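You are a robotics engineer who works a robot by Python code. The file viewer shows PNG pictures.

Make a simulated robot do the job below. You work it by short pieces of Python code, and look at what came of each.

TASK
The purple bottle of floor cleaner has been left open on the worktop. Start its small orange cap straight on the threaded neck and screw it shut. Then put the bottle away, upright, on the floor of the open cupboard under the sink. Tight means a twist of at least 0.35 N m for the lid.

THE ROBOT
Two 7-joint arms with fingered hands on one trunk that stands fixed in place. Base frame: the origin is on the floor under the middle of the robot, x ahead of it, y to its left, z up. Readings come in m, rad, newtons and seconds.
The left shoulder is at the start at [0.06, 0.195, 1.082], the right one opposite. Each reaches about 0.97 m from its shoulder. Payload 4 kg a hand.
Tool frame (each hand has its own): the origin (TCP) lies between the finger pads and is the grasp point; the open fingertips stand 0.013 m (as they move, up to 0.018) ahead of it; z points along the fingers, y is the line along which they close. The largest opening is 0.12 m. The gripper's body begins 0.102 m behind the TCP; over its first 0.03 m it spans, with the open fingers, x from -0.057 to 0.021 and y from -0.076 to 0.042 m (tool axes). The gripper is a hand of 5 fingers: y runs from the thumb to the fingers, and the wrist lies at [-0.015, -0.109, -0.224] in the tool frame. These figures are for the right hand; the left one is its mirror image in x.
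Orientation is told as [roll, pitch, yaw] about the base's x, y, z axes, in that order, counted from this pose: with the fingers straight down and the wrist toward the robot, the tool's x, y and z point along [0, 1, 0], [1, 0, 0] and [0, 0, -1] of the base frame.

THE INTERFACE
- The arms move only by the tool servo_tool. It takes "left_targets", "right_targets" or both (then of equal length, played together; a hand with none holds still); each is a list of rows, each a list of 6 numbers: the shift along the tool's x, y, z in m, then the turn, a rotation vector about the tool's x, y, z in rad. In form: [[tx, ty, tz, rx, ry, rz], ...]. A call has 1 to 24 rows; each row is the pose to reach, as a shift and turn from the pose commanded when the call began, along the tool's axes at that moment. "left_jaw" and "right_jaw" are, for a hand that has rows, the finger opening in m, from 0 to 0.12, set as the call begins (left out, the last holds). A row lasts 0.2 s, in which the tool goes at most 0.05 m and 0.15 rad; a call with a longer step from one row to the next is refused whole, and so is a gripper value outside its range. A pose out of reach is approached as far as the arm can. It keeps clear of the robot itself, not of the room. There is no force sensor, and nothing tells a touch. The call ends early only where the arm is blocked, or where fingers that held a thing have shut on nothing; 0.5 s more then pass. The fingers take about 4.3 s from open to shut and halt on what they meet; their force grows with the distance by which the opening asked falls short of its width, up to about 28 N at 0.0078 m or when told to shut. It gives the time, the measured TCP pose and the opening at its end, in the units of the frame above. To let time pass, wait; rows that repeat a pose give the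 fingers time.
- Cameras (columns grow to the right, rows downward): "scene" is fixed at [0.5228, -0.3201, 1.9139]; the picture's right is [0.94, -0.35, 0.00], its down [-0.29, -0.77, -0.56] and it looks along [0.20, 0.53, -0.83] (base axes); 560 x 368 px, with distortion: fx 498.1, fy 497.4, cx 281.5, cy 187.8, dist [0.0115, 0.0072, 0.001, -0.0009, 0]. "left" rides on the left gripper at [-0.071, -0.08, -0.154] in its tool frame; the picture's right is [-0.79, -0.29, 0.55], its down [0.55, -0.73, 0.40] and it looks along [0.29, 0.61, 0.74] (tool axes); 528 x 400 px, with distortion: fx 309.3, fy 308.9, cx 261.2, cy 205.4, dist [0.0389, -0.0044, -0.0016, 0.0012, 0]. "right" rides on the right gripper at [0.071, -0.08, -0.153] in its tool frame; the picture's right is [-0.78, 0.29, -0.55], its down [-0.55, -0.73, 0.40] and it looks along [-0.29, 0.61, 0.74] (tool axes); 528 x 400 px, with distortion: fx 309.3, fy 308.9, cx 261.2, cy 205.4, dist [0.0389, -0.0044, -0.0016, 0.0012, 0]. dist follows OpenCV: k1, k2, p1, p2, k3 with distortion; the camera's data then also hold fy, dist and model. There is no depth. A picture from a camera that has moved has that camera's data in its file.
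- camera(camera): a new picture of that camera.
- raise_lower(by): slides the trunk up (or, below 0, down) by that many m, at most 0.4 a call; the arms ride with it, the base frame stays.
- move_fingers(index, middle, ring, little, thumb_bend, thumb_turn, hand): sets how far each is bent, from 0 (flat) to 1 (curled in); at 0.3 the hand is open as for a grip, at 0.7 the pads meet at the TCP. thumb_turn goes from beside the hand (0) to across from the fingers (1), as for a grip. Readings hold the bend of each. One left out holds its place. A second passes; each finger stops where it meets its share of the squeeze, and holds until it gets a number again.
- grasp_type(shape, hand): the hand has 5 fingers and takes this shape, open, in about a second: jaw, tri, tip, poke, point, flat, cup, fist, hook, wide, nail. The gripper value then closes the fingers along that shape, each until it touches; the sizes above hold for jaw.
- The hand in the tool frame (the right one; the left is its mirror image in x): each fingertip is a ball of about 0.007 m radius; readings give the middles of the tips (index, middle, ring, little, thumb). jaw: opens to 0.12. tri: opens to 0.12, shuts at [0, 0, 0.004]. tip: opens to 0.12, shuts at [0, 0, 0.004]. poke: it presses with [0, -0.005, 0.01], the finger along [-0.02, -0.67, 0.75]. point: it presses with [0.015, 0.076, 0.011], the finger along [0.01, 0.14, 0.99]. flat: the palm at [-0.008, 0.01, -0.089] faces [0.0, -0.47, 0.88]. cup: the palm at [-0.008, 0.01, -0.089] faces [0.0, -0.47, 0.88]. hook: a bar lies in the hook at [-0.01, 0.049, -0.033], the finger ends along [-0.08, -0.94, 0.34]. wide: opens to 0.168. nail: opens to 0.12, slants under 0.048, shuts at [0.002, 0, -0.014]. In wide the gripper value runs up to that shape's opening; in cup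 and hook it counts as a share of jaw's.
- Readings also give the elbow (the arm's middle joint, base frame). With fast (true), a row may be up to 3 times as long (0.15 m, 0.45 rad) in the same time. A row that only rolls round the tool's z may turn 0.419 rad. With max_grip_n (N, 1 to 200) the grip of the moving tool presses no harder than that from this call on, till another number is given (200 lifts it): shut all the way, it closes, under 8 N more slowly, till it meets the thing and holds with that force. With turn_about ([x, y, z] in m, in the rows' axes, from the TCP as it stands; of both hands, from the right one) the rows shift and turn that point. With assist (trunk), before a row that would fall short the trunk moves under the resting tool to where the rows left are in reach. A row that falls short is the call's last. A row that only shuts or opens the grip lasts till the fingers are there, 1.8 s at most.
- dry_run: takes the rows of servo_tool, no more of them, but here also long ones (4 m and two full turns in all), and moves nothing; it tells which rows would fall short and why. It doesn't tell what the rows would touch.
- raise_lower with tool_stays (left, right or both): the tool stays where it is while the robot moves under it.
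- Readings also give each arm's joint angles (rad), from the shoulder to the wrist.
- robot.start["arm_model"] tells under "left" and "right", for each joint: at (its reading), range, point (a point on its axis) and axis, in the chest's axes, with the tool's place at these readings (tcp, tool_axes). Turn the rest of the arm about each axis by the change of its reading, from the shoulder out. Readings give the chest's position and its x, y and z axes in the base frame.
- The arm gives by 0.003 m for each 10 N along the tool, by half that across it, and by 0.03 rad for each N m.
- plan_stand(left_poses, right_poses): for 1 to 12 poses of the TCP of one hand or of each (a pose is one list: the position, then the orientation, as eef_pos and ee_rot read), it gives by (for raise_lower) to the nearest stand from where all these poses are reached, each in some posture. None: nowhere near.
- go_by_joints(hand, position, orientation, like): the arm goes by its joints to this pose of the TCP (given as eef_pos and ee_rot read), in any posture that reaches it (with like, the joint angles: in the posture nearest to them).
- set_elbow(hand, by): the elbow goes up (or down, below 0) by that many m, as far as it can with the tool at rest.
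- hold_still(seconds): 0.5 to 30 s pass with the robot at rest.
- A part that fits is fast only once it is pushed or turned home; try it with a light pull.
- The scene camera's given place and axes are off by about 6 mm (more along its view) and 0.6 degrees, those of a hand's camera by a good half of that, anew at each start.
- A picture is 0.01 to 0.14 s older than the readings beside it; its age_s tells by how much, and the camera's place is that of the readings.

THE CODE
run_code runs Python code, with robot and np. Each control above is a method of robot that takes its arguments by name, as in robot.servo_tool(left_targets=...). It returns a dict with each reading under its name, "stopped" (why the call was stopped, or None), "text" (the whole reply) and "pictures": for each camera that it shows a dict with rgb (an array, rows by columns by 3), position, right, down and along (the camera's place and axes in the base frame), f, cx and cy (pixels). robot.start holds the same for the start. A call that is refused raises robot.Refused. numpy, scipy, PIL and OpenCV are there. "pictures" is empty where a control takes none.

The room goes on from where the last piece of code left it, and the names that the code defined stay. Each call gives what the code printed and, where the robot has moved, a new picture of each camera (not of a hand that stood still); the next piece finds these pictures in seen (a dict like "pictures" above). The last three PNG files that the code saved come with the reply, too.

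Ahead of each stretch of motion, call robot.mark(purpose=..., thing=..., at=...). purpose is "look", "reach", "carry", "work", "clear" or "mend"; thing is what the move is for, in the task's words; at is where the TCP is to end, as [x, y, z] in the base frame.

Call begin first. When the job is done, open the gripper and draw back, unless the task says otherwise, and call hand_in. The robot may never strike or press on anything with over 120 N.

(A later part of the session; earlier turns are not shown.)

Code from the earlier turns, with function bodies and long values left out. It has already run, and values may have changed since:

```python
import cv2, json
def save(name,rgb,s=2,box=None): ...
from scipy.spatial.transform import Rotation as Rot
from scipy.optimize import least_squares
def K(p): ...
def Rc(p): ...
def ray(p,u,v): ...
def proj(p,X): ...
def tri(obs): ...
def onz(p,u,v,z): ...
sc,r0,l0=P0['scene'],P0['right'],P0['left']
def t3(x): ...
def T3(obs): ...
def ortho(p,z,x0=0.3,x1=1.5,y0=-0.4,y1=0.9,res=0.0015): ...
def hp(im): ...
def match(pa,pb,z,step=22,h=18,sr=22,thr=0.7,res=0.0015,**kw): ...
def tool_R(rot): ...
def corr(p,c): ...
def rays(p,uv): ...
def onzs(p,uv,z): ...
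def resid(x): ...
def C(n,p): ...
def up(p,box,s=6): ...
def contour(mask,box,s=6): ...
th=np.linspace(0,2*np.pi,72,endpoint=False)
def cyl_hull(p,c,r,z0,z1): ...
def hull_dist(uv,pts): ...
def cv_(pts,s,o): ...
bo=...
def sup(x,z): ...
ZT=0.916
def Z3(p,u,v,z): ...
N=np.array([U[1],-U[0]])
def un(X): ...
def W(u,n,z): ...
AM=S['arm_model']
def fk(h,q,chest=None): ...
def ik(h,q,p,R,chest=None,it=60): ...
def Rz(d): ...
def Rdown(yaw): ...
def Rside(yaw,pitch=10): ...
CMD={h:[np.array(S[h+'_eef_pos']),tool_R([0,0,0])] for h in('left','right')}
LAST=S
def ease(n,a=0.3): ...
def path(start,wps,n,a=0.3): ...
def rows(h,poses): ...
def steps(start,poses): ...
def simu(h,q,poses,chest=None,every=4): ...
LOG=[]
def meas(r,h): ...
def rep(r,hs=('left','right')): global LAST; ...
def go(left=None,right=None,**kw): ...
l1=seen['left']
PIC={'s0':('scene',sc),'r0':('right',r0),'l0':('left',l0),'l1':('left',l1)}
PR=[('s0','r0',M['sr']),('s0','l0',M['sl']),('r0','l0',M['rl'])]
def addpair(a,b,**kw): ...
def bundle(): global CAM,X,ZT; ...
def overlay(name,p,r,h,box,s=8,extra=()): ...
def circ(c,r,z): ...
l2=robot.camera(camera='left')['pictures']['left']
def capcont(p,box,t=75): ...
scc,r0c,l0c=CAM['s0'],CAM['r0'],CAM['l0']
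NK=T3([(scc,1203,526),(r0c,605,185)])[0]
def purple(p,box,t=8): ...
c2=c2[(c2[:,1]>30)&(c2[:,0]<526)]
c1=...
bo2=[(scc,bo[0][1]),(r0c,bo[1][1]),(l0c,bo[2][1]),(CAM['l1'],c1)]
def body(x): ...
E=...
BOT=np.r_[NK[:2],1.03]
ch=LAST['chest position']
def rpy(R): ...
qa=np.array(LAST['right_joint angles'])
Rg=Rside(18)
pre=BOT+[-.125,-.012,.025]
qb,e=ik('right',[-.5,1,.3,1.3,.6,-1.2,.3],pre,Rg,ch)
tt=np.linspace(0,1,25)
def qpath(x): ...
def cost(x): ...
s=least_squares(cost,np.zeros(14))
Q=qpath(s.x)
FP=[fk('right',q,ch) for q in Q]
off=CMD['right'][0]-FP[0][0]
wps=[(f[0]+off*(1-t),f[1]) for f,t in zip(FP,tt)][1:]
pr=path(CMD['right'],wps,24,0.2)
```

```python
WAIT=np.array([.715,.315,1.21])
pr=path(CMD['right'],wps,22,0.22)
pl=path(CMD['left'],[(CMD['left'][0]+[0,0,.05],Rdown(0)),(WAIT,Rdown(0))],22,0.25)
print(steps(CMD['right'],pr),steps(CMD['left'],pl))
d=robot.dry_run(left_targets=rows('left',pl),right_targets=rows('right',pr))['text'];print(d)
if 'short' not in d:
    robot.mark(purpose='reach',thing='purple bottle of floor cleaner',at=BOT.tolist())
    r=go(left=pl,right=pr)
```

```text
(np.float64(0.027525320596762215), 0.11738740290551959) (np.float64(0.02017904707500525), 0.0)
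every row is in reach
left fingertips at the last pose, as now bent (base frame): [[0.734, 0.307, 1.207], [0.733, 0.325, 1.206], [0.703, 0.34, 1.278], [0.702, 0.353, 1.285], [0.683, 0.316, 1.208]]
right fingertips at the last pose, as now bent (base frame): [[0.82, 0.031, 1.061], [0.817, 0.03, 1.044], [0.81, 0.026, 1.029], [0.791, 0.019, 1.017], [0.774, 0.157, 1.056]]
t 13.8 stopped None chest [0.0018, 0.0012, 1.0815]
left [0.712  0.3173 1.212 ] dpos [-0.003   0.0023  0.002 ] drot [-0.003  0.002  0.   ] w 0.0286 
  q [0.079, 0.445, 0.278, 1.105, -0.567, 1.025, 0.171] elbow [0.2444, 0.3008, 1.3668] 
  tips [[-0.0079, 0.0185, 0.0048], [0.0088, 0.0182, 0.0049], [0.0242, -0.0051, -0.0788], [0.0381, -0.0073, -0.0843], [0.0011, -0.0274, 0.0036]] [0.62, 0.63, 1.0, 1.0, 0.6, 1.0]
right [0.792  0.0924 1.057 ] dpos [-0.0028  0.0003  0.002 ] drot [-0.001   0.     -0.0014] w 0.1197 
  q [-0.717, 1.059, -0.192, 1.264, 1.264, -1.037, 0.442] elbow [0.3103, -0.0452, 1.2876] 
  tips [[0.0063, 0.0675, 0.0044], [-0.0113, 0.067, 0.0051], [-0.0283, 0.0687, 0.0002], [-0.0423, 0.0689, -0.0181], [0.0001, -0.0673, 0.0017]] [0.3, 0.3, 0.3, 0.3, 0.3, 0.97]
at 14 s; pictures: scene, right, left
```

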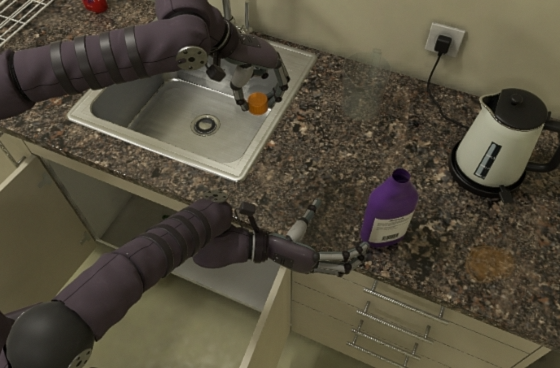

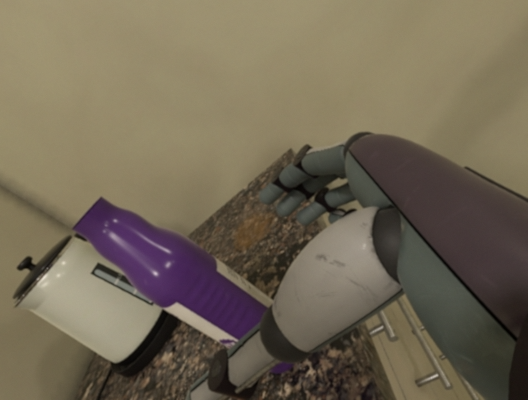

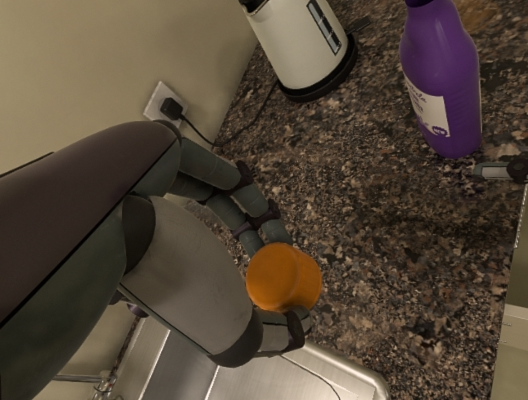

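```python
r1=seen['right'];l4=seen['left'];sc2=seen['scene'];PIC['r1']=('right',r1);PIC['l4']=('left',l4)
for a in('s0','l0'):addpair('l4',a,sr=10)
for a in('s0','r0'):addpair('r1',a,sr=10,step=14,thr=.6)
bundle()
def planeview(p,c,ex,ez,w,h,res):
    a=np.arange(-w,w,res);b=np.arange(h,-h,-res);B,A=np.meshgrid(b,a,indexing='ij')
    Wp=np.array(c)+A.reshape(-1,1)*ex+B.reshape(-1,1)*ez
    Xc=(Wp-np.array(p['position']))@Rc(p).T
    zz=np.maximum(Xc[:,2],1e-3);a=Xc[:,0]/zz;b=Xc[:,1]/zz
    k1,k2,p1,p2,k3=p['dist'];r2=a*a+b*b;rad=1+k1*r2+k2*r2*r2
    u=(a*rad+2*p1*a*b+p2*(r2+2*a*a))*p['f']+p['cx'];v=(b*rad+p1*(r2+2*b*b)+2*p2*a*b)*p['fy']+p['cy']
    return cv2.remap(p['rgb'],u.reshape(A.shape).astype('f4'),v.reshape(A.shape).astype('f4'),cv2.INTER_CUBIC)
def upright(name,p,c,w=.08,h=.14,res=.0003,grid=.01,gam=.7):
    d=np.array(c)-p['position'];d[2]=0;d/=np.linalg.norm(d);ex=np.array([d[1],-d[0],0])
    im=planeview(p,c,ex,np.array([0,0,1.]),w,h,res);im=(255*(im/255.)**gam).astype('u1')
    for z in np.arange(np.ceil((c[2]-h)/grid)*grid,c[2]+h,grid):
        r_=int(round((c[2]+h-z)/res));cv2.line(im,(0,r_),(12,r_),(255,255,0),1);cv2.putText(im,'%.3f'%z,(14,r_+4),0,.35,(255,255,0))
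    for x in np.arange(-int(w/grid)*grid,w,grid):
        k=int(round((x+w)/res));cv2.line(im,(k,0),(k,12),(255,255,0),1)
    k=int(round(w/res));im[::4,k]=(0,255,0)
    if name:save(name,im,1)
    print('cam',p['position'],'ex',ex);return im
NK=T3([(CAM['s0'],1203,526),(CAM['r0'],605,185)])[0];print(NK)
upright('a.png',CAM['r1'],np.r_[NK[:2],1.03]);upright('b.png',CAM['l4'],np.r_[NK[:2],1.03])
save('c.png',sc2['rgb'],4,(0,110,320,368))
```

```text
l4 s0 129
l4 l0 157
r1 s0 58
r1 r0 107
[[ 0.0023  0.0106 -0.0006  0.0033  0.0038 -0.0082]
 [ 0.0021 -0.0008 -0.0049 -0.0018 -0.0025  0.0054]
 [-0.0012  0.0015  0.0022 -0.0044 -0.0011 -0.0016]] 0.9082345774301852 0.34067348941944425
[[ 0.     -0.     -0.     -0.     -0.     -0.    ]
 [ 0.0001 -0.0001 -0.0003 -0.0005  0.0003  0.0008]
 [-0.0001  0.0001  0.0008 -0.0002  0.0011 -0.0003]
 [-0.0002 -0.0005 -0.0005 -0.0003 -0.0013 -0.0005]
 [ 0.0007  0.0004  0.      0.0002 -0.0003  0.0001]
 [ 0.0001  0.      0.0002  0.0004 -0.0004 -0.0005]
 [-0.0004  0.0001 -0.0001  0.      0.0004  0.0007]]
[0.0021 0.0017 0.0015 0.0011 0.0016 0.0011 0.0009 0.0008 0.0021 0.001
 0.0011 0.0014 0.0013 0.0013 0.0017 0.0011 0.0009 0.0012 0.0016]
[0.9194 0.1031 1.1414]
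cam [0.63   0.1253 1.1536] ex [-0.0766 -0.9971  0.    ]
cam [0.634  0.2501 1.3658] ex [-0.4582 -0.8889  0.    ]
at 14 s; pictures: a.png, b.png, c.png
```

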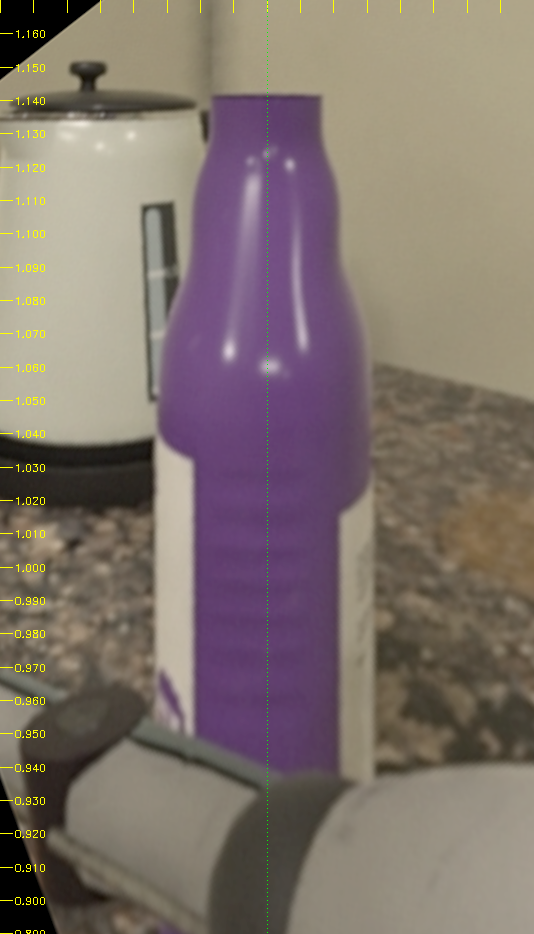

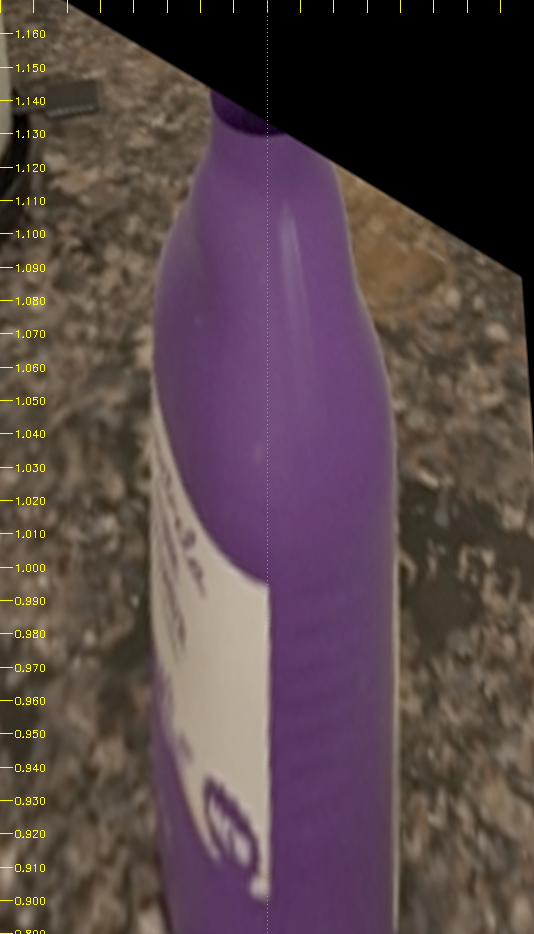

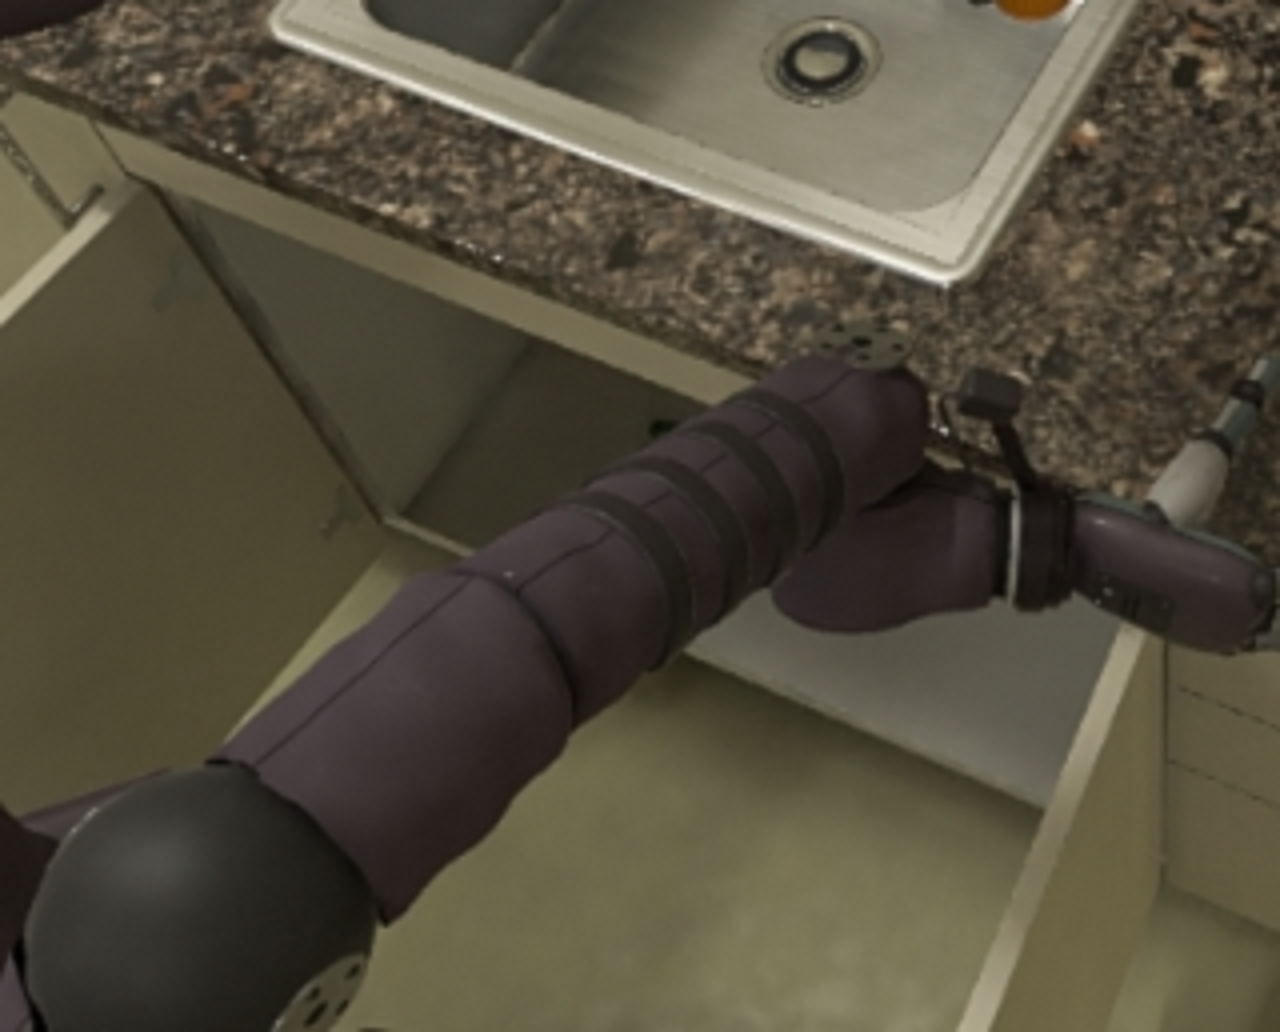

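```python
BOT=np.array([.9205,.1028,1.030]);Rg=Rside(15)
pr=path(CMD['right'],[(BOT+[-.05,0,.004],Rside(16.5)),(BOT,Rg)],9,0.4)
d=robot.dry_run(right_targets=rows('right',pr))['text'];print(d)
if 'short' not in d:
    robot.mark(purpose='reach',thing='purple bottle of floor cleaner',at=BOT.tolist())
    r=go(right=pr,right_jaw=0.104)
```

```text
every row is in reach
right fingertips at the last pose, as now bent (base frame): [[0.942, 0.04, 1.036], [0.939, 0.039, 1.019], [0.932, 0.036, 1.004], [0.912, 0.03, 0.992], [0.904, 0.168, 1.031]]
t 17.0 stopped None chest [0.0022, 0.0013, 1.0815]
right [0.9196 0.1023 1.0303] dpos [-0.0009 -0.0005  0.0003] drot [-0.0008  0.0032 -0.003 ] w 0.1029 
  q [-0.497, 1.545, -0.044, 0.281, 1.419, -0.927, -0.11] elbow [0.3701, -0.0284, 1.1131] 
  tips [[0.0065, 0.0592, 0.005], [-0.0107, 0.0594, 0.0043], [-0.0267, 0.0596, 0.0], [-0.0435, 0.0616, -0.0151], [0.0, -0.06, 0.0037]] [0.36, 0.35, 0.35, 0.35, 0.36, 0.99]
at 17 s; pictures: scene, right
```

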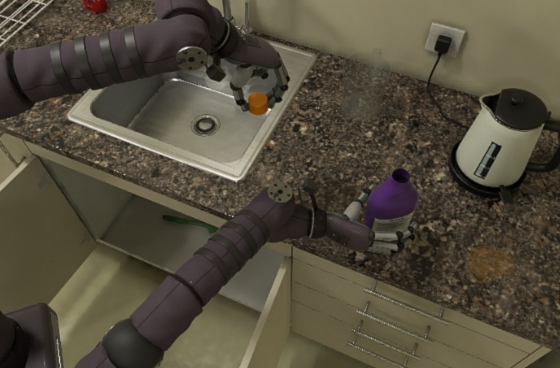

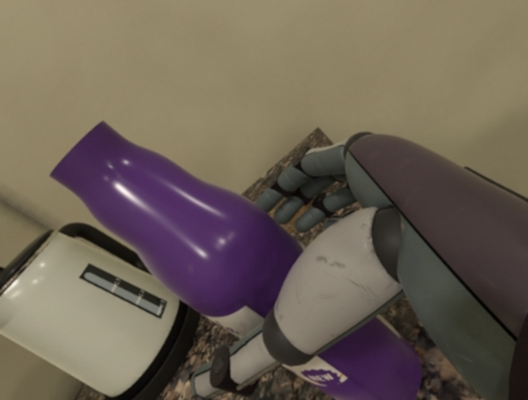

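```python
r2=seen['right'];sc3=seen['scene'];rd_r2=LAST
l5=robot.camera(camera='left')['pictures']['left']
upright('a.png',C('right',r2),np.r_[NK[:2],1.07],h=.1)
r=go(right=[tuple(CMD['right'])],right_jaw=0.0)
r3=robot.camera(camera='right');rep(r3,['right']);r3=r3['pictures']['right']
upright('b.png',C('right',r3),np.r_[NK[:2],1.07],h=.1)
l6=robot.camera(camera='left')['pictures']['left']
save('c.png',np.concatenate([l5['rgb'][:220,360:],l6['rgb'][:220,360:]],1),4)
```

```text
cam [0.7589 0.1452 1.1282] ex [-0.2539 -0.9672  0.    ]
t 19.5 stopped None chest [0.0021, 0.0013, 1.0815]
right [0.9193 0.1024 1.0306] dpos [-0.0012 -0.0004  0.0006] drot [-0.0057  0.0019 -0.002 ] w 0.0565 
  q [-0.499, 1.545, -0.045, 0.281, 1.419, -0.927, -0.11] elbow [0.3701, -0.0284, 1.1131] 
  tips [[0.0068, 0.0373, 0.0045], [-0.0111, 0.035, 0.0051], [-0.0275, 0.0339, 0.0003], [-0.0423, 0.0328, -0.015], [-0.0003, -0.0366, 0.0045]] [0.5, 0.51, 0.52, 0.55, 0.52, 1.0]
Traceback (most recent call last):
  File "code21", line 6, in <module>
    r3=robot.camera(camera='right');rep(r3,['right']);r3=r3['pictures']['right']
                                    ~~~^^^^^^^^^^^^^^
  File "code9", line 6, in rep
    print('t',r['time'],'stopped',r['stopped'],'chest',r['chest position'])
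              ~^^^^^^^^
KeyError: 'time'
at 20 s; pictures: scene, right, a.png
```

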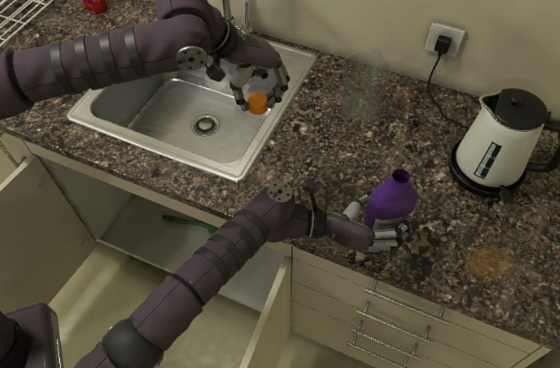

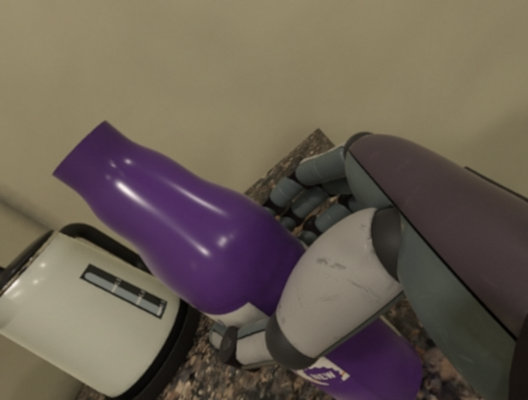

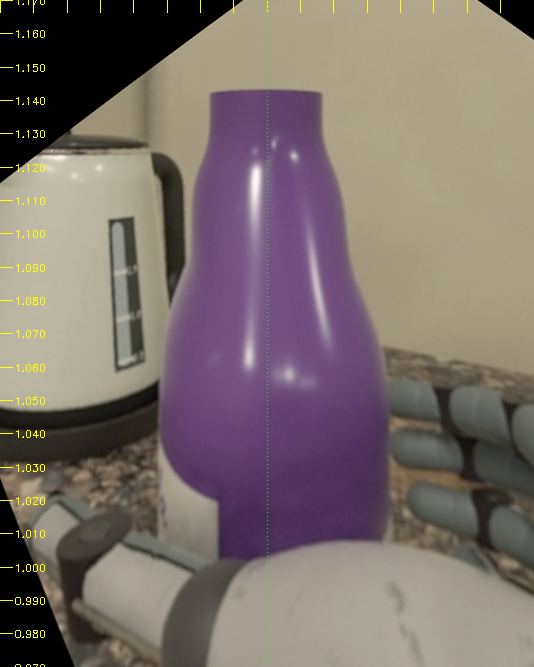

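```python
LOG.pop();LAST=LOG[-1];r3=seen['right'];rd_r3=LAST
SP=W(-0.275,0.695,1.030);print(SP)
Rs=Rside(48)
p0=CMD['right'][0]
pr=path(CMD['right'],[(p0+[-.003,.001,.014],Rside(15.5)),(p0*.85+SP*.15+[0,0,.028],Rside(20)),(p0*.12+SP*.88+[0,0,.026],Rside(44)),(SP+[0,0,.010],Rs),(SP,Rs)],20,0.5)
top=np.r_[SP[:2],1.19]
pl=path(CMD['left'],[(np.r_[(CMD['left'][0][:2]+3*SP[:2])/4,1.21],Rdown(70)),(top,Rdown(90))],20,0.35)
print(steps(CMD['right'],pr),steps(CMD['left'],pl))
qr=simu('right',LAST['right_joint angles'],pr,ch);ql=simu('left',LAST['left_joint angles'],pl,ch)
tp=np.r_[SP[:2],1.15]
simu('left',ql,[(tp,Rdown(y)) for y in range(90,-100,-10)],ch,every=2)
print(robot.dry_run(left_targets=rows('left',pl),right_targets=rows('right',pr))['text'])
print([un(onz(C('scene',sc3),u,v,.155)) for u,v in((163,217),(185,221),(212,229))])
```

```text
[0.6853 0.2983 1.03  ]
(np.float64(0.026576021240079895), 0.04884053992085556) (np.float64(0.005772446498427607), 0.10533294253638005)
3 [-0.53  1.43 -0.07  0.46  1.4  -0.91 -0.04] err 0.0000 elb [ 0.37 -0.03  1.15] wr [0.66 0.15 1.08]
7 [-0.66  1.24 -0.12  0.89  1.28 -0.88  0.23] err 0.0000 elb [ 0.34 -0.03  1.23] wr [0.6  0.17 1.08]
11 [-0.8   1.13 -0.13  1.19  1.14 -0.85  0.44] err 0.0000 elb [ 0.3  -0.01  1.27] wr [0.52 0.19 1.08]
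15 [-0.88  1.09 -0.11  1.34  1.03 -0.85  0.57] err 0.0000 elb [ 0.27 -0.    1.29] wr [0.46 0.2  1.08]
19 [-0.89  1.12 -0.11  1.37  0.97 -0.86  0.64] err 0.0000 elb [0.27 0.   1.28] wr [0.46 0.21 1.05]
3 [ 0.    0.44  0.19  1.17 -0.67  1.01  0.42] err 0.0000 elb [0.24 0.29 1.37] wr [0.6  0.31 1.43]
7 [-0.15  0.44  0.04  1.22 -0.86  1.11  0.91] err 0.0000 elb [0.24 0.27 1.38] wr [0.61 0.26 1.43]
11 [-0.26  0.53 -0.05  1.14 -0.94  1.35  1.31] err 0.0000 elb [0.27 0.24 1.37] wr [0.63 0.22 1.43]
15 [-0.31  0.67 -0.11  0.96 -0.92  1.61  1.6 ] err 0.0000 elb [0.3  0.21 1.34] wr [0.66 0.2  1.43]
19 [-0.31  0.73 -0.13  0.89 -0.89  1.72  1.73] err 0.0000 elb [0.31 0.2  1.33] wr [0.67 0.19 1.41]
1 [-0.31  0.62 -0.13  1.19 -0.92  1.49  1.72] err 0.0000 elb [0.29 0.22 1.35] wr [0.65 0.19 1.37]
3 [-0.27  0.49 -0.09  1.38 -0.97  1.25  1.5 ] err 0.0000 elb [0.25 0.25 1.38] wr [0.62 0.21 1.37]
5 [-0.2   0.39 -0.04  1.49 -0.96  1.02  1.21] err 0.0001 elb [0.23 0.27 1.39] wr [0.59 0.24 1.37]
7 [-0.09  0.34  0.05  1.52 -0.83  0.84  0.8 ] err 0.0000 elb [0.21 0.29 1.39] wr [0.58 0.28 1.37]
9 [ 0.06  0.34  0.19  1.46 -0.58  0.79  0.28] err 0.0000 elb [0.21 0.31 1.38] wr [0.58 0.31 1.37]
11 [ 0.23  0.39  0.37  1.31 -0.34  0.89 -0.25] err 0.0000 elb [0.23 0.32 1.37] wr [0.59 0.35 1.37]
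13 [ 0.34  0.5   0.52  1.11 -0.21  1.11 -0.66] err 0.0001 elb [0.25 0.34 1.34] wr [0.61 0.38 1.37]
15 [ 0.35  0.65  0.65  0.84 -0.2   1.4  -0.98] err 0.0000 elb [0.29 0.34 1.31] wr [0.64 0.4  1.37]
17 [ 0.22  0.95  1.04  0.3  -0.6   1.88 -1.24] err 0.0001 elb [0.36 0.29 1.25] wr [0.68 0.41 1.37]
18 [ 0.19  1.09  2.03  0.24 -1.55  1.99 -1.32] err 0.0380 elb [0.37 0.28 1.24] wr [0.69 0.41 1.37]
every row is in reach
left fingertips at the last pose, as now bent (base frame): [[0.692, 0.318, 1.188], [0.673, 0.318, 1.188], [0.659, 0.294, 1.271], [0.645, 0.293, 1.276], [0.682, 0.272, 1.188]]
right fingertips at the last pose, as now bent (base frame): [[0.715, 0.279, 1.036], [0.713, 0.277, 1.019], [0.706, 0.272, 1.004], [0.693, 0.26, 0.991], [0.66, 0.326, 1.03]]
[array([0.279 , 0.8822, 0.155 ]), array([0.1871, 0.9022, 0.155 ]), array([0.0687, 0.9138, 0.155 ])]
at 20 s; pictures: scene
```

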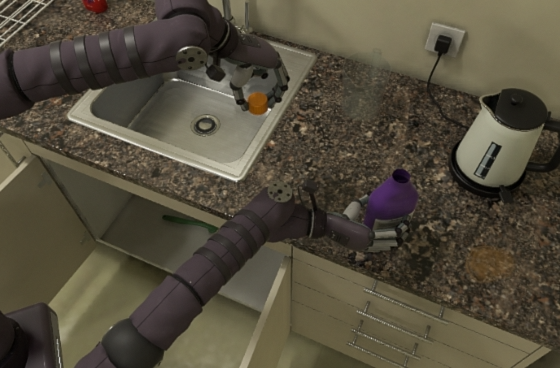

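```python
robot.mark(purpose='carry',thing='purple bottle of floor cleaner',at=SP.tolist())
r=go(left=pl,right=pr);print(r['text'].split('right_elbow')[1])
```

```text
t 24.6 stopped None chest [0.0022, 0.0013, 1.081]
left [0.6852 0.3    1.1912] dpos [-0.0001  0.0017  0.0012] drot [-0.002  -0.002  -0.0028] w 0.0272 
  q [-0.305, 0.712, -0.105, 0.915, -0.906, 1.723, 1.738] elbow [0.3076, 0.2108, 1.3356] 
  tips [[-0.009, 0.0193, 0.005], [0.0101, 0.0185, 0.0042], [0.0242, -0.0051, -0.0788], [0.0381, -0.0073, -0.0843], [0.0, -0.0287, 0.0038]] [0.62, 0.63, 1.0, 1.0, 0.6, 1.0]
right [0.6837 0.2984 1.0322] dpos [-0.0016  0.0001  0.0022] drot [0.0019 0.001  0.001 ] w 0.0559 
  q [-0.897, 1.101, -0.103, 1.391, 0.965, -0.869, 0.648] elbow [0.2706, 0.0039, 1.2887] 
  tips [[0.005, 0.0371, 0.0048], [-0.0122, 0.0365, 0.0054], [-0.0275, 0.0339, 0.0003], [-0.0423, 0.0328, -0.015], [-0.0003, -0.0366, 0.0045]] [0.5, 0.51, 0.52, 0.55, 0.52, 1.0]
: [0.2706, 0.0039, 1.2887]
left joints allow a turn about the tool's z of: [2.793, -0.175]
right joints allow a turn about the tool's z of: [3.84, -4.887]
trunk travel left (down, up): [-0.504, 0.086]
chest position: [0.0022, 0.0013, 1.081]
chest axes: [[1.0, 0.0, -0.0028], [0.0, 1.0, -0.0013], [0.0028, 0.0013, 1.0]]
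at 25 s; pictures: scene, right, left
```

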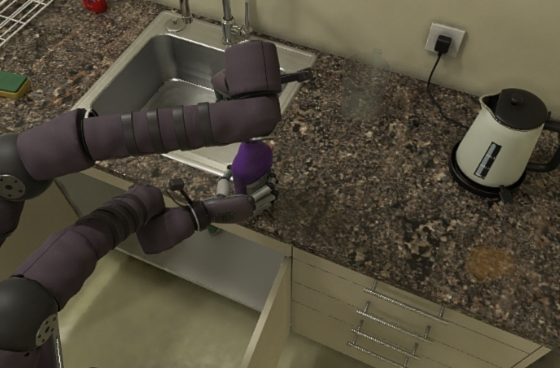

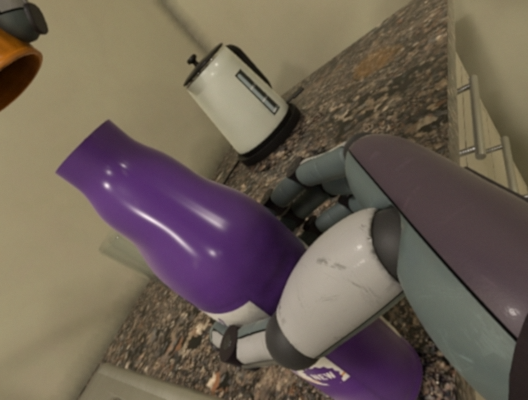

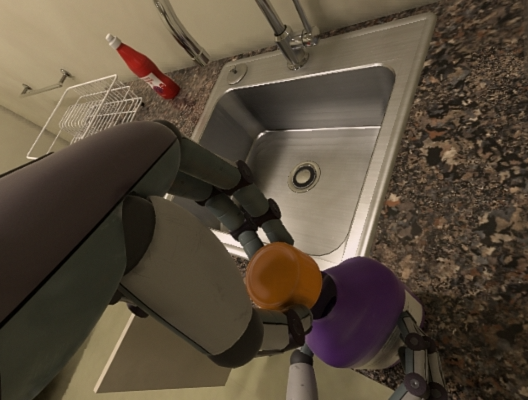

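```python
r4=seen['right'];l7=seen['left'];sc4=seen['scene'];PIC['r4']=('right',r4);PIC['l7']=('left',l7);rd4=LAST
for a in('s0','l0'):addpair('l7',a,sr=10,step=16)
for a in('s0','l0','l4'):addpair('r4',a,sr=10,step=14,thr=.6)
bundle()
upright('a.png',CAM['r4'],np.r_[SP[:2],1.15],w=.05,h=.06,res=.00012,grid=.005)
overlay('b.png',CAM['l7'],LAST,'left',(220,200,400,380),6,[circ(SP,.0165,1.142)])
save('c.png',r4['rgb'],5,(0,0,200,220))
```

```text
l7 s0 90
l7 l0 52
r4 s0 251
r4 l0 127
r4 l4 95
[[ 0.0013  0.0088 -0.0019  0.0031  0.0045 -0.0087]
 [ 0.0013 -0.0015 -0.0075 -0.0009 -0.0032  0.0049]
 [-0.0035  0.0033  0.001  -0.0046 -0.0016 -0.0021]] 0.9092684135031229 0.2942768467050757
[[-0.      0.      0.      0.     -0.      0.    ]
 [-0.0001 -0.0002 -0.0006 -0.0009  0.0011  0.001 ]
 [-0.0003  0.0002  0.0006 -0.0003  0.0011 -0.0001]
 [-0.0001 -0.0006 -0.0005 -0.0003 -0.0014 -0.0004]
 [ 0.001   0.0003  0.0001  0.0003 -0.0003  0.0002]
 [-0.0001  0.0007  0.0001  0.0005  0.0001 -0.0002]
 [-0.0005  0.     -0.0002 -0.      0.0003  0.0008]
 [ 0.0003 -0.0006  0.0003  0.0003 -0.0017 -0.0004]
 [-0.0002  0.0003  0.0001  0.0001  0.     -0.0006]]
[0.0015 0.0012 0.0014 0.0009 0.0012 0.0009 0.0007 0.0007 0.0008 0.0008
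 0.001  0.0009 0.0007 0.0006 0.0008 0.0009 0.0008 0.001  0.0011]
cam [0.525  0.2461 1.1303] ex [ 0.3097 -0.9508  0.    ]
at 25 s; pictures: a.png, b.png, c.png
```

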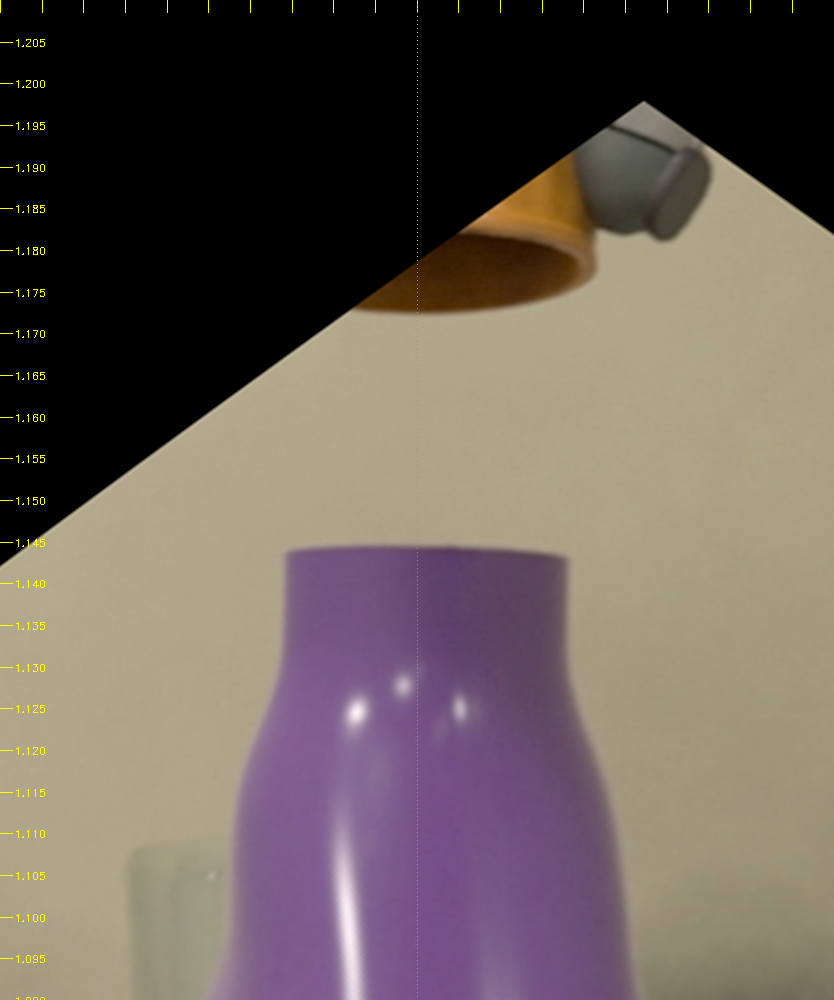

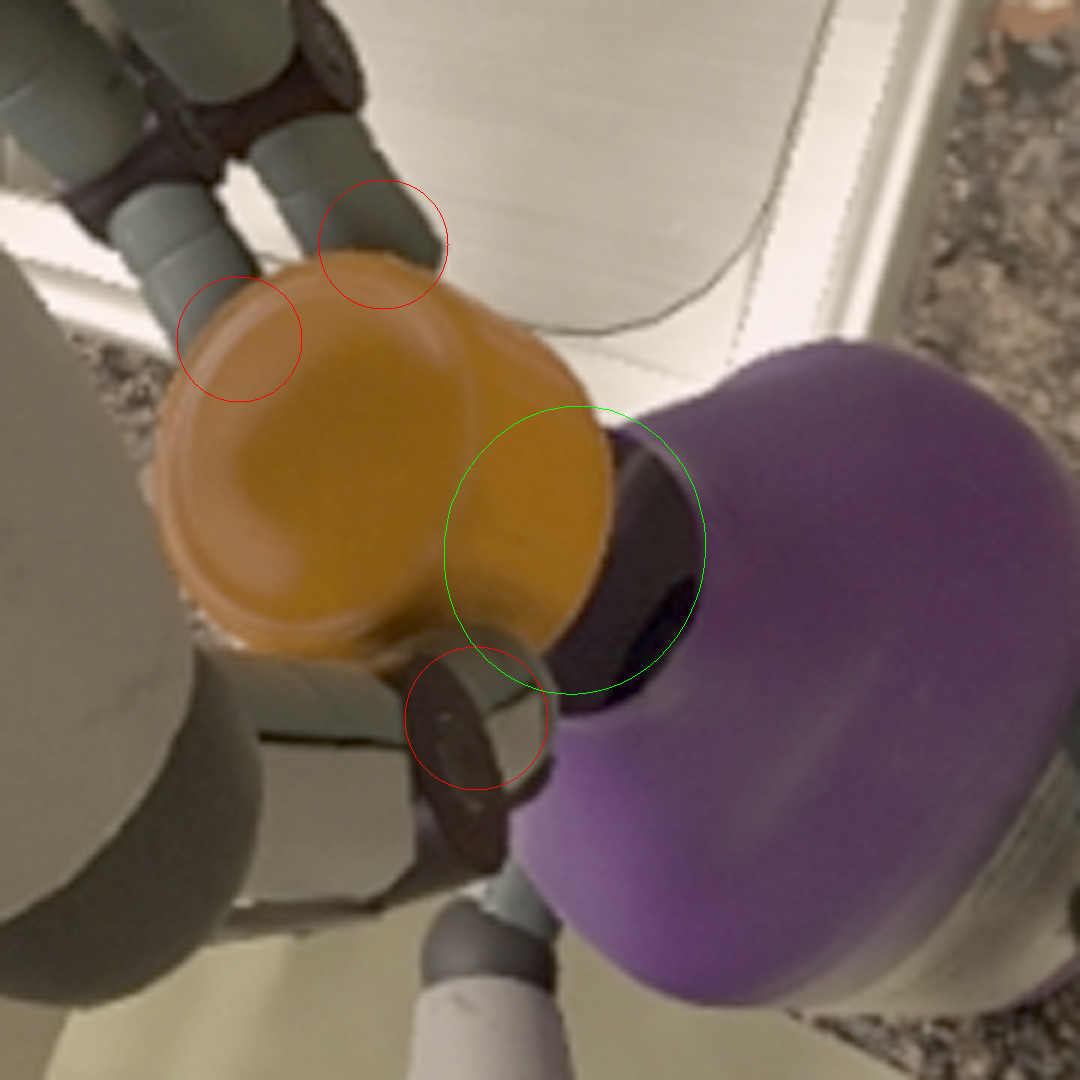

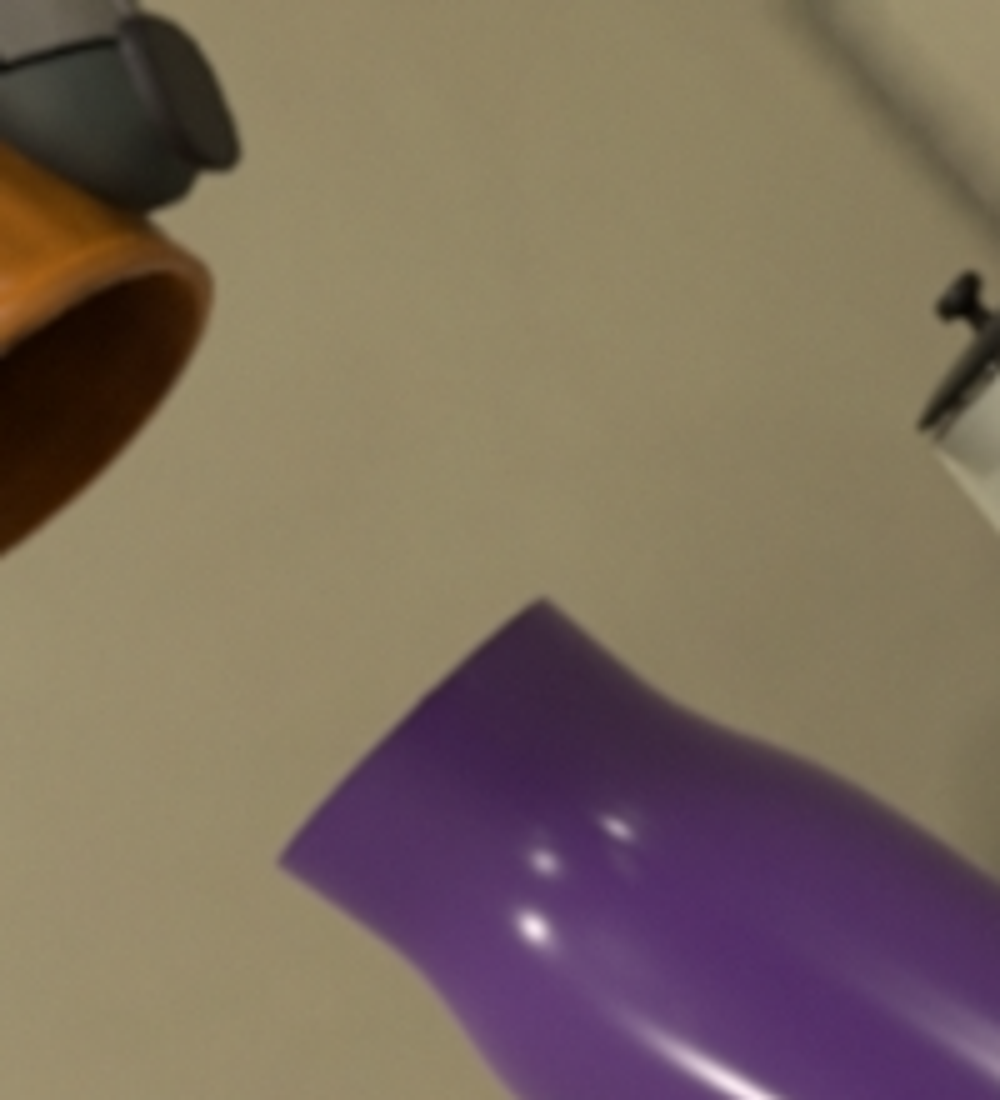

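```python
def ring(c,tilt,r,z,t=th):
    R=Rot.from_rotvec([tilt[0],tilt[1],0]).as_matrix();return np.c_[r*np.cos(t),r*np.sin(t),np.full(len(t),z)]@R.T+c
tf=np.linspace(0,2*np.pi,240,endpoint=False)
def capmodel(c,tilt,sh): return np.r_[ring(c,tilt,sh[0],.0003,tf),ring(c,tilt,sh[0],.002,tf),ring(c,tilt,sh[1],sh[2]-.0025,tf),ring(c,tilt,sh[1]-.0007,sh[2]-.0007,tf),ring(c,tilt,sh[1]-.0025,sh[2],tf)]
cc=[(CAM['s0'],capcont(sc,(305,170,345,205))),(CAM['r0'],capcont(r0,(55,80,100,125))),(CAM['l0'],capcont(l0,(325,145,365,185))),(CAM['l1'],capcont(l1,(275,250,355,330),65)),(CAM['l2'],capcont(l2,(230,225,335,325),55))]
capR=cv_([(0,556),(60,510),(120,450),(170,385),(203,325),(213,290),(200,255),(170,228)],5,(0,0))
capRin=cv_([(0,358),(50,322),(100,290),(150,270),(185,277)],5,(0,0))
capL=cv_([(155,470),(170,395),(220,318),(290,265),(360,250),(420,265),(540,340),(590,400),(612,480),(600,560),(560,635),(170,570),(210,622),(270,655)],6,(220,200))
nkR=cv_([(277,862),(543,597),(340,785),(420,702),(490,635),(330,900),(380,932),(600,645),(650,685)],5,(0,0))
nkL=cv_([(615,430),(660,452),(693,505),(703,570),(685,645),(640,695),(570,715)],6,(220,200))
def f(x):
    sh=x[8:11];o=[hull_dist(proj(p,capmodel(x[5:8],(0,0),sh)),c)*.3 for p,c in cc];m=capmodel(x[:3],x[3:5],sh)
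    return np.concatenate(o+[hull_dist(proj(CAM['r4'],m),capR),hull_dist(proj(CAM['l7'],m),capL),hull_dist(proj(CAM['r4'],ring(x[:3],x[3:5],x[11],0,tf)),capRin)])
s=least_squares(f,[.685,.296,1.176,0,0,.846,.264,.909,.0203,.019,.022,.018],x_scale=[.001]*3+[.03]*2+[.001]*7);print('cap',s.x,s.fun[-27:].std(),np.sqrt(np.diag(np.linalg.inv(s.jac.T@s.jac)))[:5]*.3);cx=s.x;SH=cx[8:11]
def f2(x): return np.r_[hull_dist(proj(CAM['r4'],np.r_[ring(x[:3],x[3:5],x[5],0,tf),ring(x[:3],x[3:5],x[5],-.02,tf)]),nkR),hull_dist(proj(CAM['l7'],ring(x[:3],x[3:5],x[5]-.0002,0,tf)),nkL)]
s=least_squares(f2,[.685,.297,1.143,0,0,.0165],x_scale=[.001]*3+[.03]*2+[.001]);print('neck',s.x,s.fun.std(),np.sqrt(np.diag(np.linalg.inv(s.jac.T@s.jac)))*.3);nx=s.x
T,R=meas(LAST,'left');print('cap bottom in tool',R.T@(cx[:3]-T))
print(R.T@(np.array(l7['position'])-T));T,R=meas(LAST,'right');print(R.T@(np.array(r4['position'])-T))
save('a.png',np.concatenate([r2['rgb'],r4['rgb']],0),2)
```

```text
cap [ 0.6854  0.296   1.1767 -0.0235 -0.0183  0.8458  0.2654  0.9094  0.0195
  0.0195  0.0237  0.0173] 0.2404776527419446 [0.0001 0.0001 0.0001 0.0041 0.0029]
neck [0.6844 0.2965 1.143  0.0267 0.0077 0.0168] 0.3764887628051011 [0.0001 0.0001 0.0002 0.0088 0.0105 0.    ]
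cap bottom in tool [-0.0002 -0.004   0.0145]
[-0.0712 -0.0798 -0.1559]
[ 0.0695 -0.0809 -0.1527]
at 25 s; pictures: a.png
```

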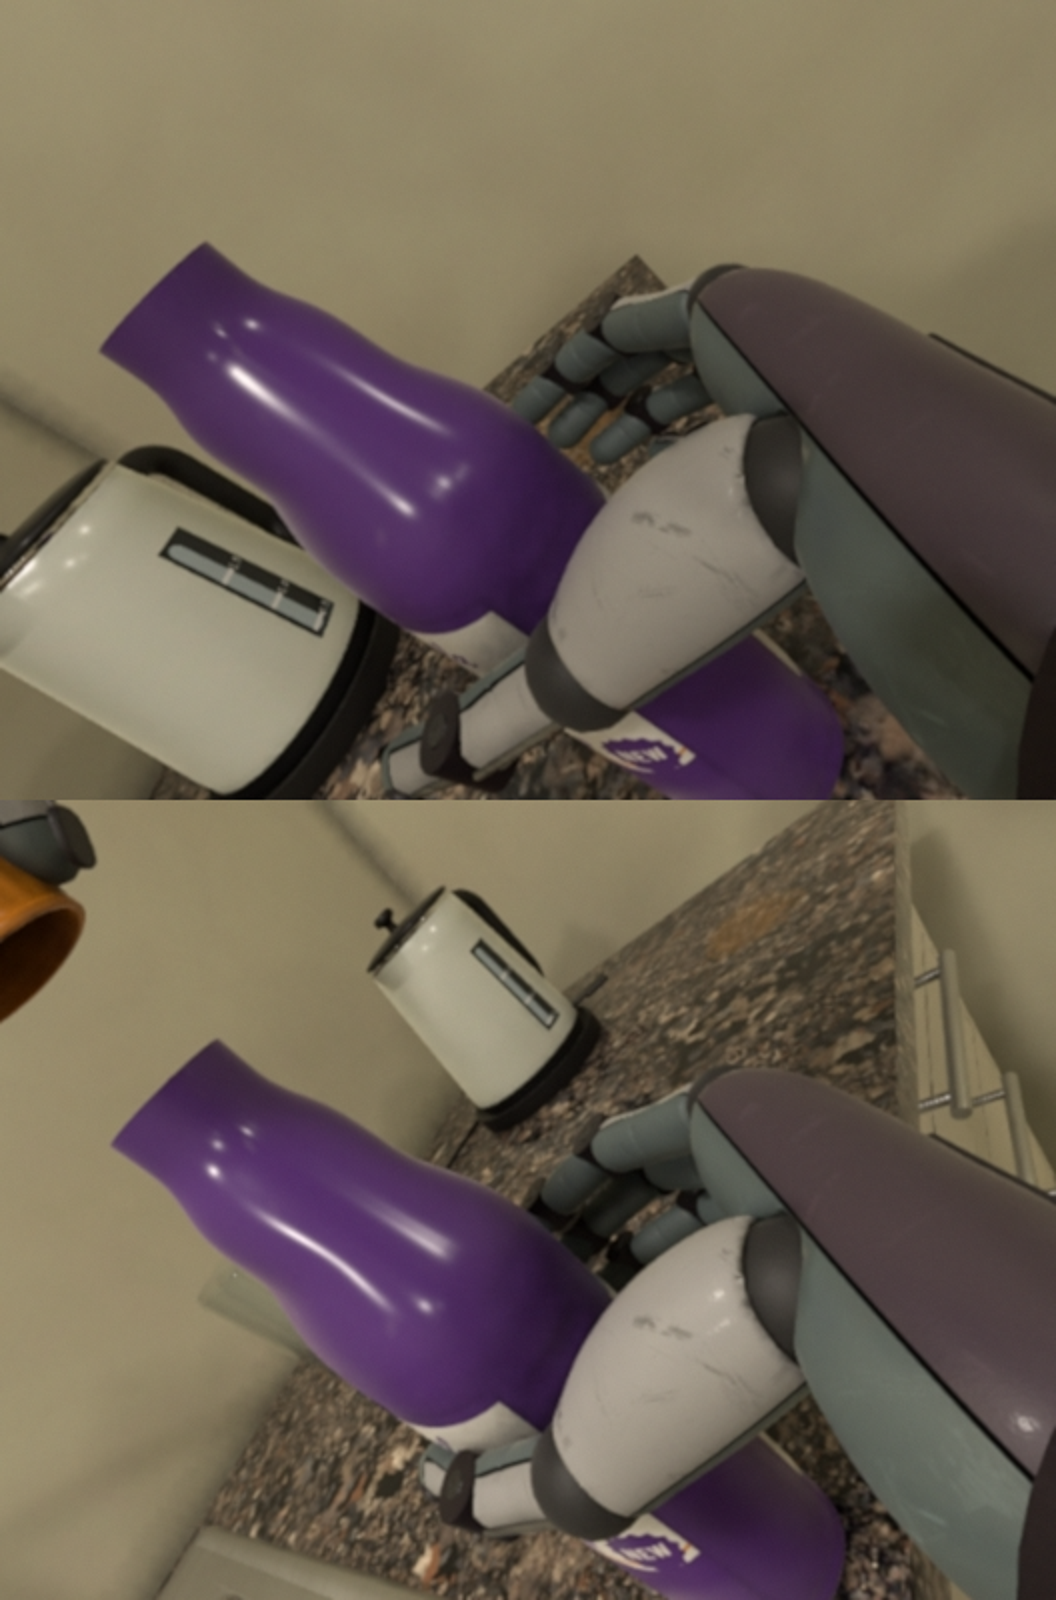

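```python
def about(pose,pivot,rv,shift=(0,0,0)):
    Q=Rot.from_rotvec(rv).as_matrix();return (np.array(pivot)+Q@(pose[0]-np.array(pivot))+shift,Q@pose[1])
gl=about(CMD['left'],CMD['left'][0]+[0,-.004,-.0145],[.020,.012,0],[-.001,.0008,-.029])
gr=about(CMD['right'],np.r_[SP[:2],ZT],[-.003,0,0],[0,0,-.0015])
robot.mark(purpose='carry',thing='small orange cap',at=[.6844,.3005,1.148])
r=go(left=path(CMD['left'],[gl],5),right=path(CMD['right'],[gr],5))
r5=robot.camera(camera='right')['pictures']['right'];l8=robot.camera(camera='left')['pictures']['left'];PIC['r5']=('right',r5);PIC['l8']=('left',l8)
for a in('l7',):addpair('l8',a,sr=8,step=16)
PR[-1]=(PR[-1][0],PR[-1][1],[m for m in PR[-1][2] if un(m[2])[0]<-0.26 and un(m[2])[1]>.66])
addpair('l8','s0',sr=8,step=16);addpair('r5','s0',sr=8,step=14,thr=.6)
bundle()
upright('a.png',CAM['r5'],np.r_[nx[:2],1.15],w=.05,h=.05,res=.0001,grid=.005)
overlay('b.png',CAM['l8'],LAST,'left',(220,200,400,380),6,[circ(nx,.0165,1.1425)])
save('c.png',r5['rgb'],5,(0,0,200,220))
```

```text
t 26.3 stopped None chest [0.0018, 0.0012, 1.081]
left [0.6824 0.2996 1.1625] dpos [-0.0021  0.0008  0.0014] drot [-0.001  -0.     -0.0017] w 0.0269 
  q [-0.309, 0.695, -0.124, 1.033, -0.906, 1.663, 1.801] elbow [0.307, 0.2106, 1.3384] 
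  tips [[-0.0082, 0.0193, 0.0042], [0.0084, 0.0191, 0.0041], [0.0242, -0.0051, -0.0788], [0.0381, -0.0073, -0.0843], [0.0009, -0.0275, 0.004]] [0.62, 0.63, 1.0, 1.0, 0.6, 1.0]
right [0.6844 0.2994 1.0316] dpos [-0.0009  0.0007  0.0031] drot [-0.0007 -0.0007  0.002 ] w 0.0555 
  q [-0.895, 1.105, -0.105, 1.388, 0.965, -0.869, 0.646] elbow [0.2706, 0.0039, 1.2887] 
  tips [[0.006, 0.0367, 0.0045], [-0.0122, 0.0365, 0.0054], [-0.0275, 0.0339, 0.0003], [-0.0423, 0.0328, -0.015], [0.0011, -0.0366, 0.0033]] [0.5, 0.51, 0.52, 0.55, 0.52, 1.0]
l8 l7 121
l8 s0 78
r5 s0 241
[[ 0.0017  0.0093 -0.0017  0.003   0.0051 -0.0086]
 [ 0.0013 -0.0016 -0.0073 -0.0005 -0.0038  0.005 ]
 [-0.0032  0.0035  0.001  -0.0043 -0.0017 -0.0021]] 0.9088967465013352 0.2850009702670794
[[ 0.      0.      0.      0.      0.     -0.    ]
 [-0.0001  0.     -0.0007 -0.0011  0.002   0.0013]
 [-0.0004  0.0002  0.0005 -0.0004  0.0011 -0.    ]
 [-0.0001 -0.0006 -0.0005 -0.0002 -0.0013 -0.0003]
 [ 0.001   0.0004  0.0001  0.0002 -0.0001  0.0003]
 [ 0.0001  0.0009 -0.0001  0.0003  0.0004 -0.0001]
 [-0.0005 -0.     -0.0002 -0.      0.0003  0.0009]
 [ 0.0005 -0.0003 -0.0001  0.0001 -0.0011 -0.0004]
 [-0.0004  0.0003  0.0006 -0.0002  0.0005 -0.0006]
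 [-0.0003 -0.0007  0.0008  0.0005 -0.0012 -0.0004]
 [ 0.0003 -0.0001 -0.0004  0.0004 -0.0006 -0.0003]]
[0.0014 0.0011 0.0014 0.0008 0.0011 0.0009 0.0007 0.0006 0.0007 0.0008
 0.0009 0.0008 0.0007 0.0005 0.0007 0.0009 0.0008 0.0009 0.0011]
cam [0.5252 0.2466 1.1293] ex [ 0.2994 -0.9541  0.    ]
at 26 s; pictures: scene, left, a.png, b.png, c.png
```

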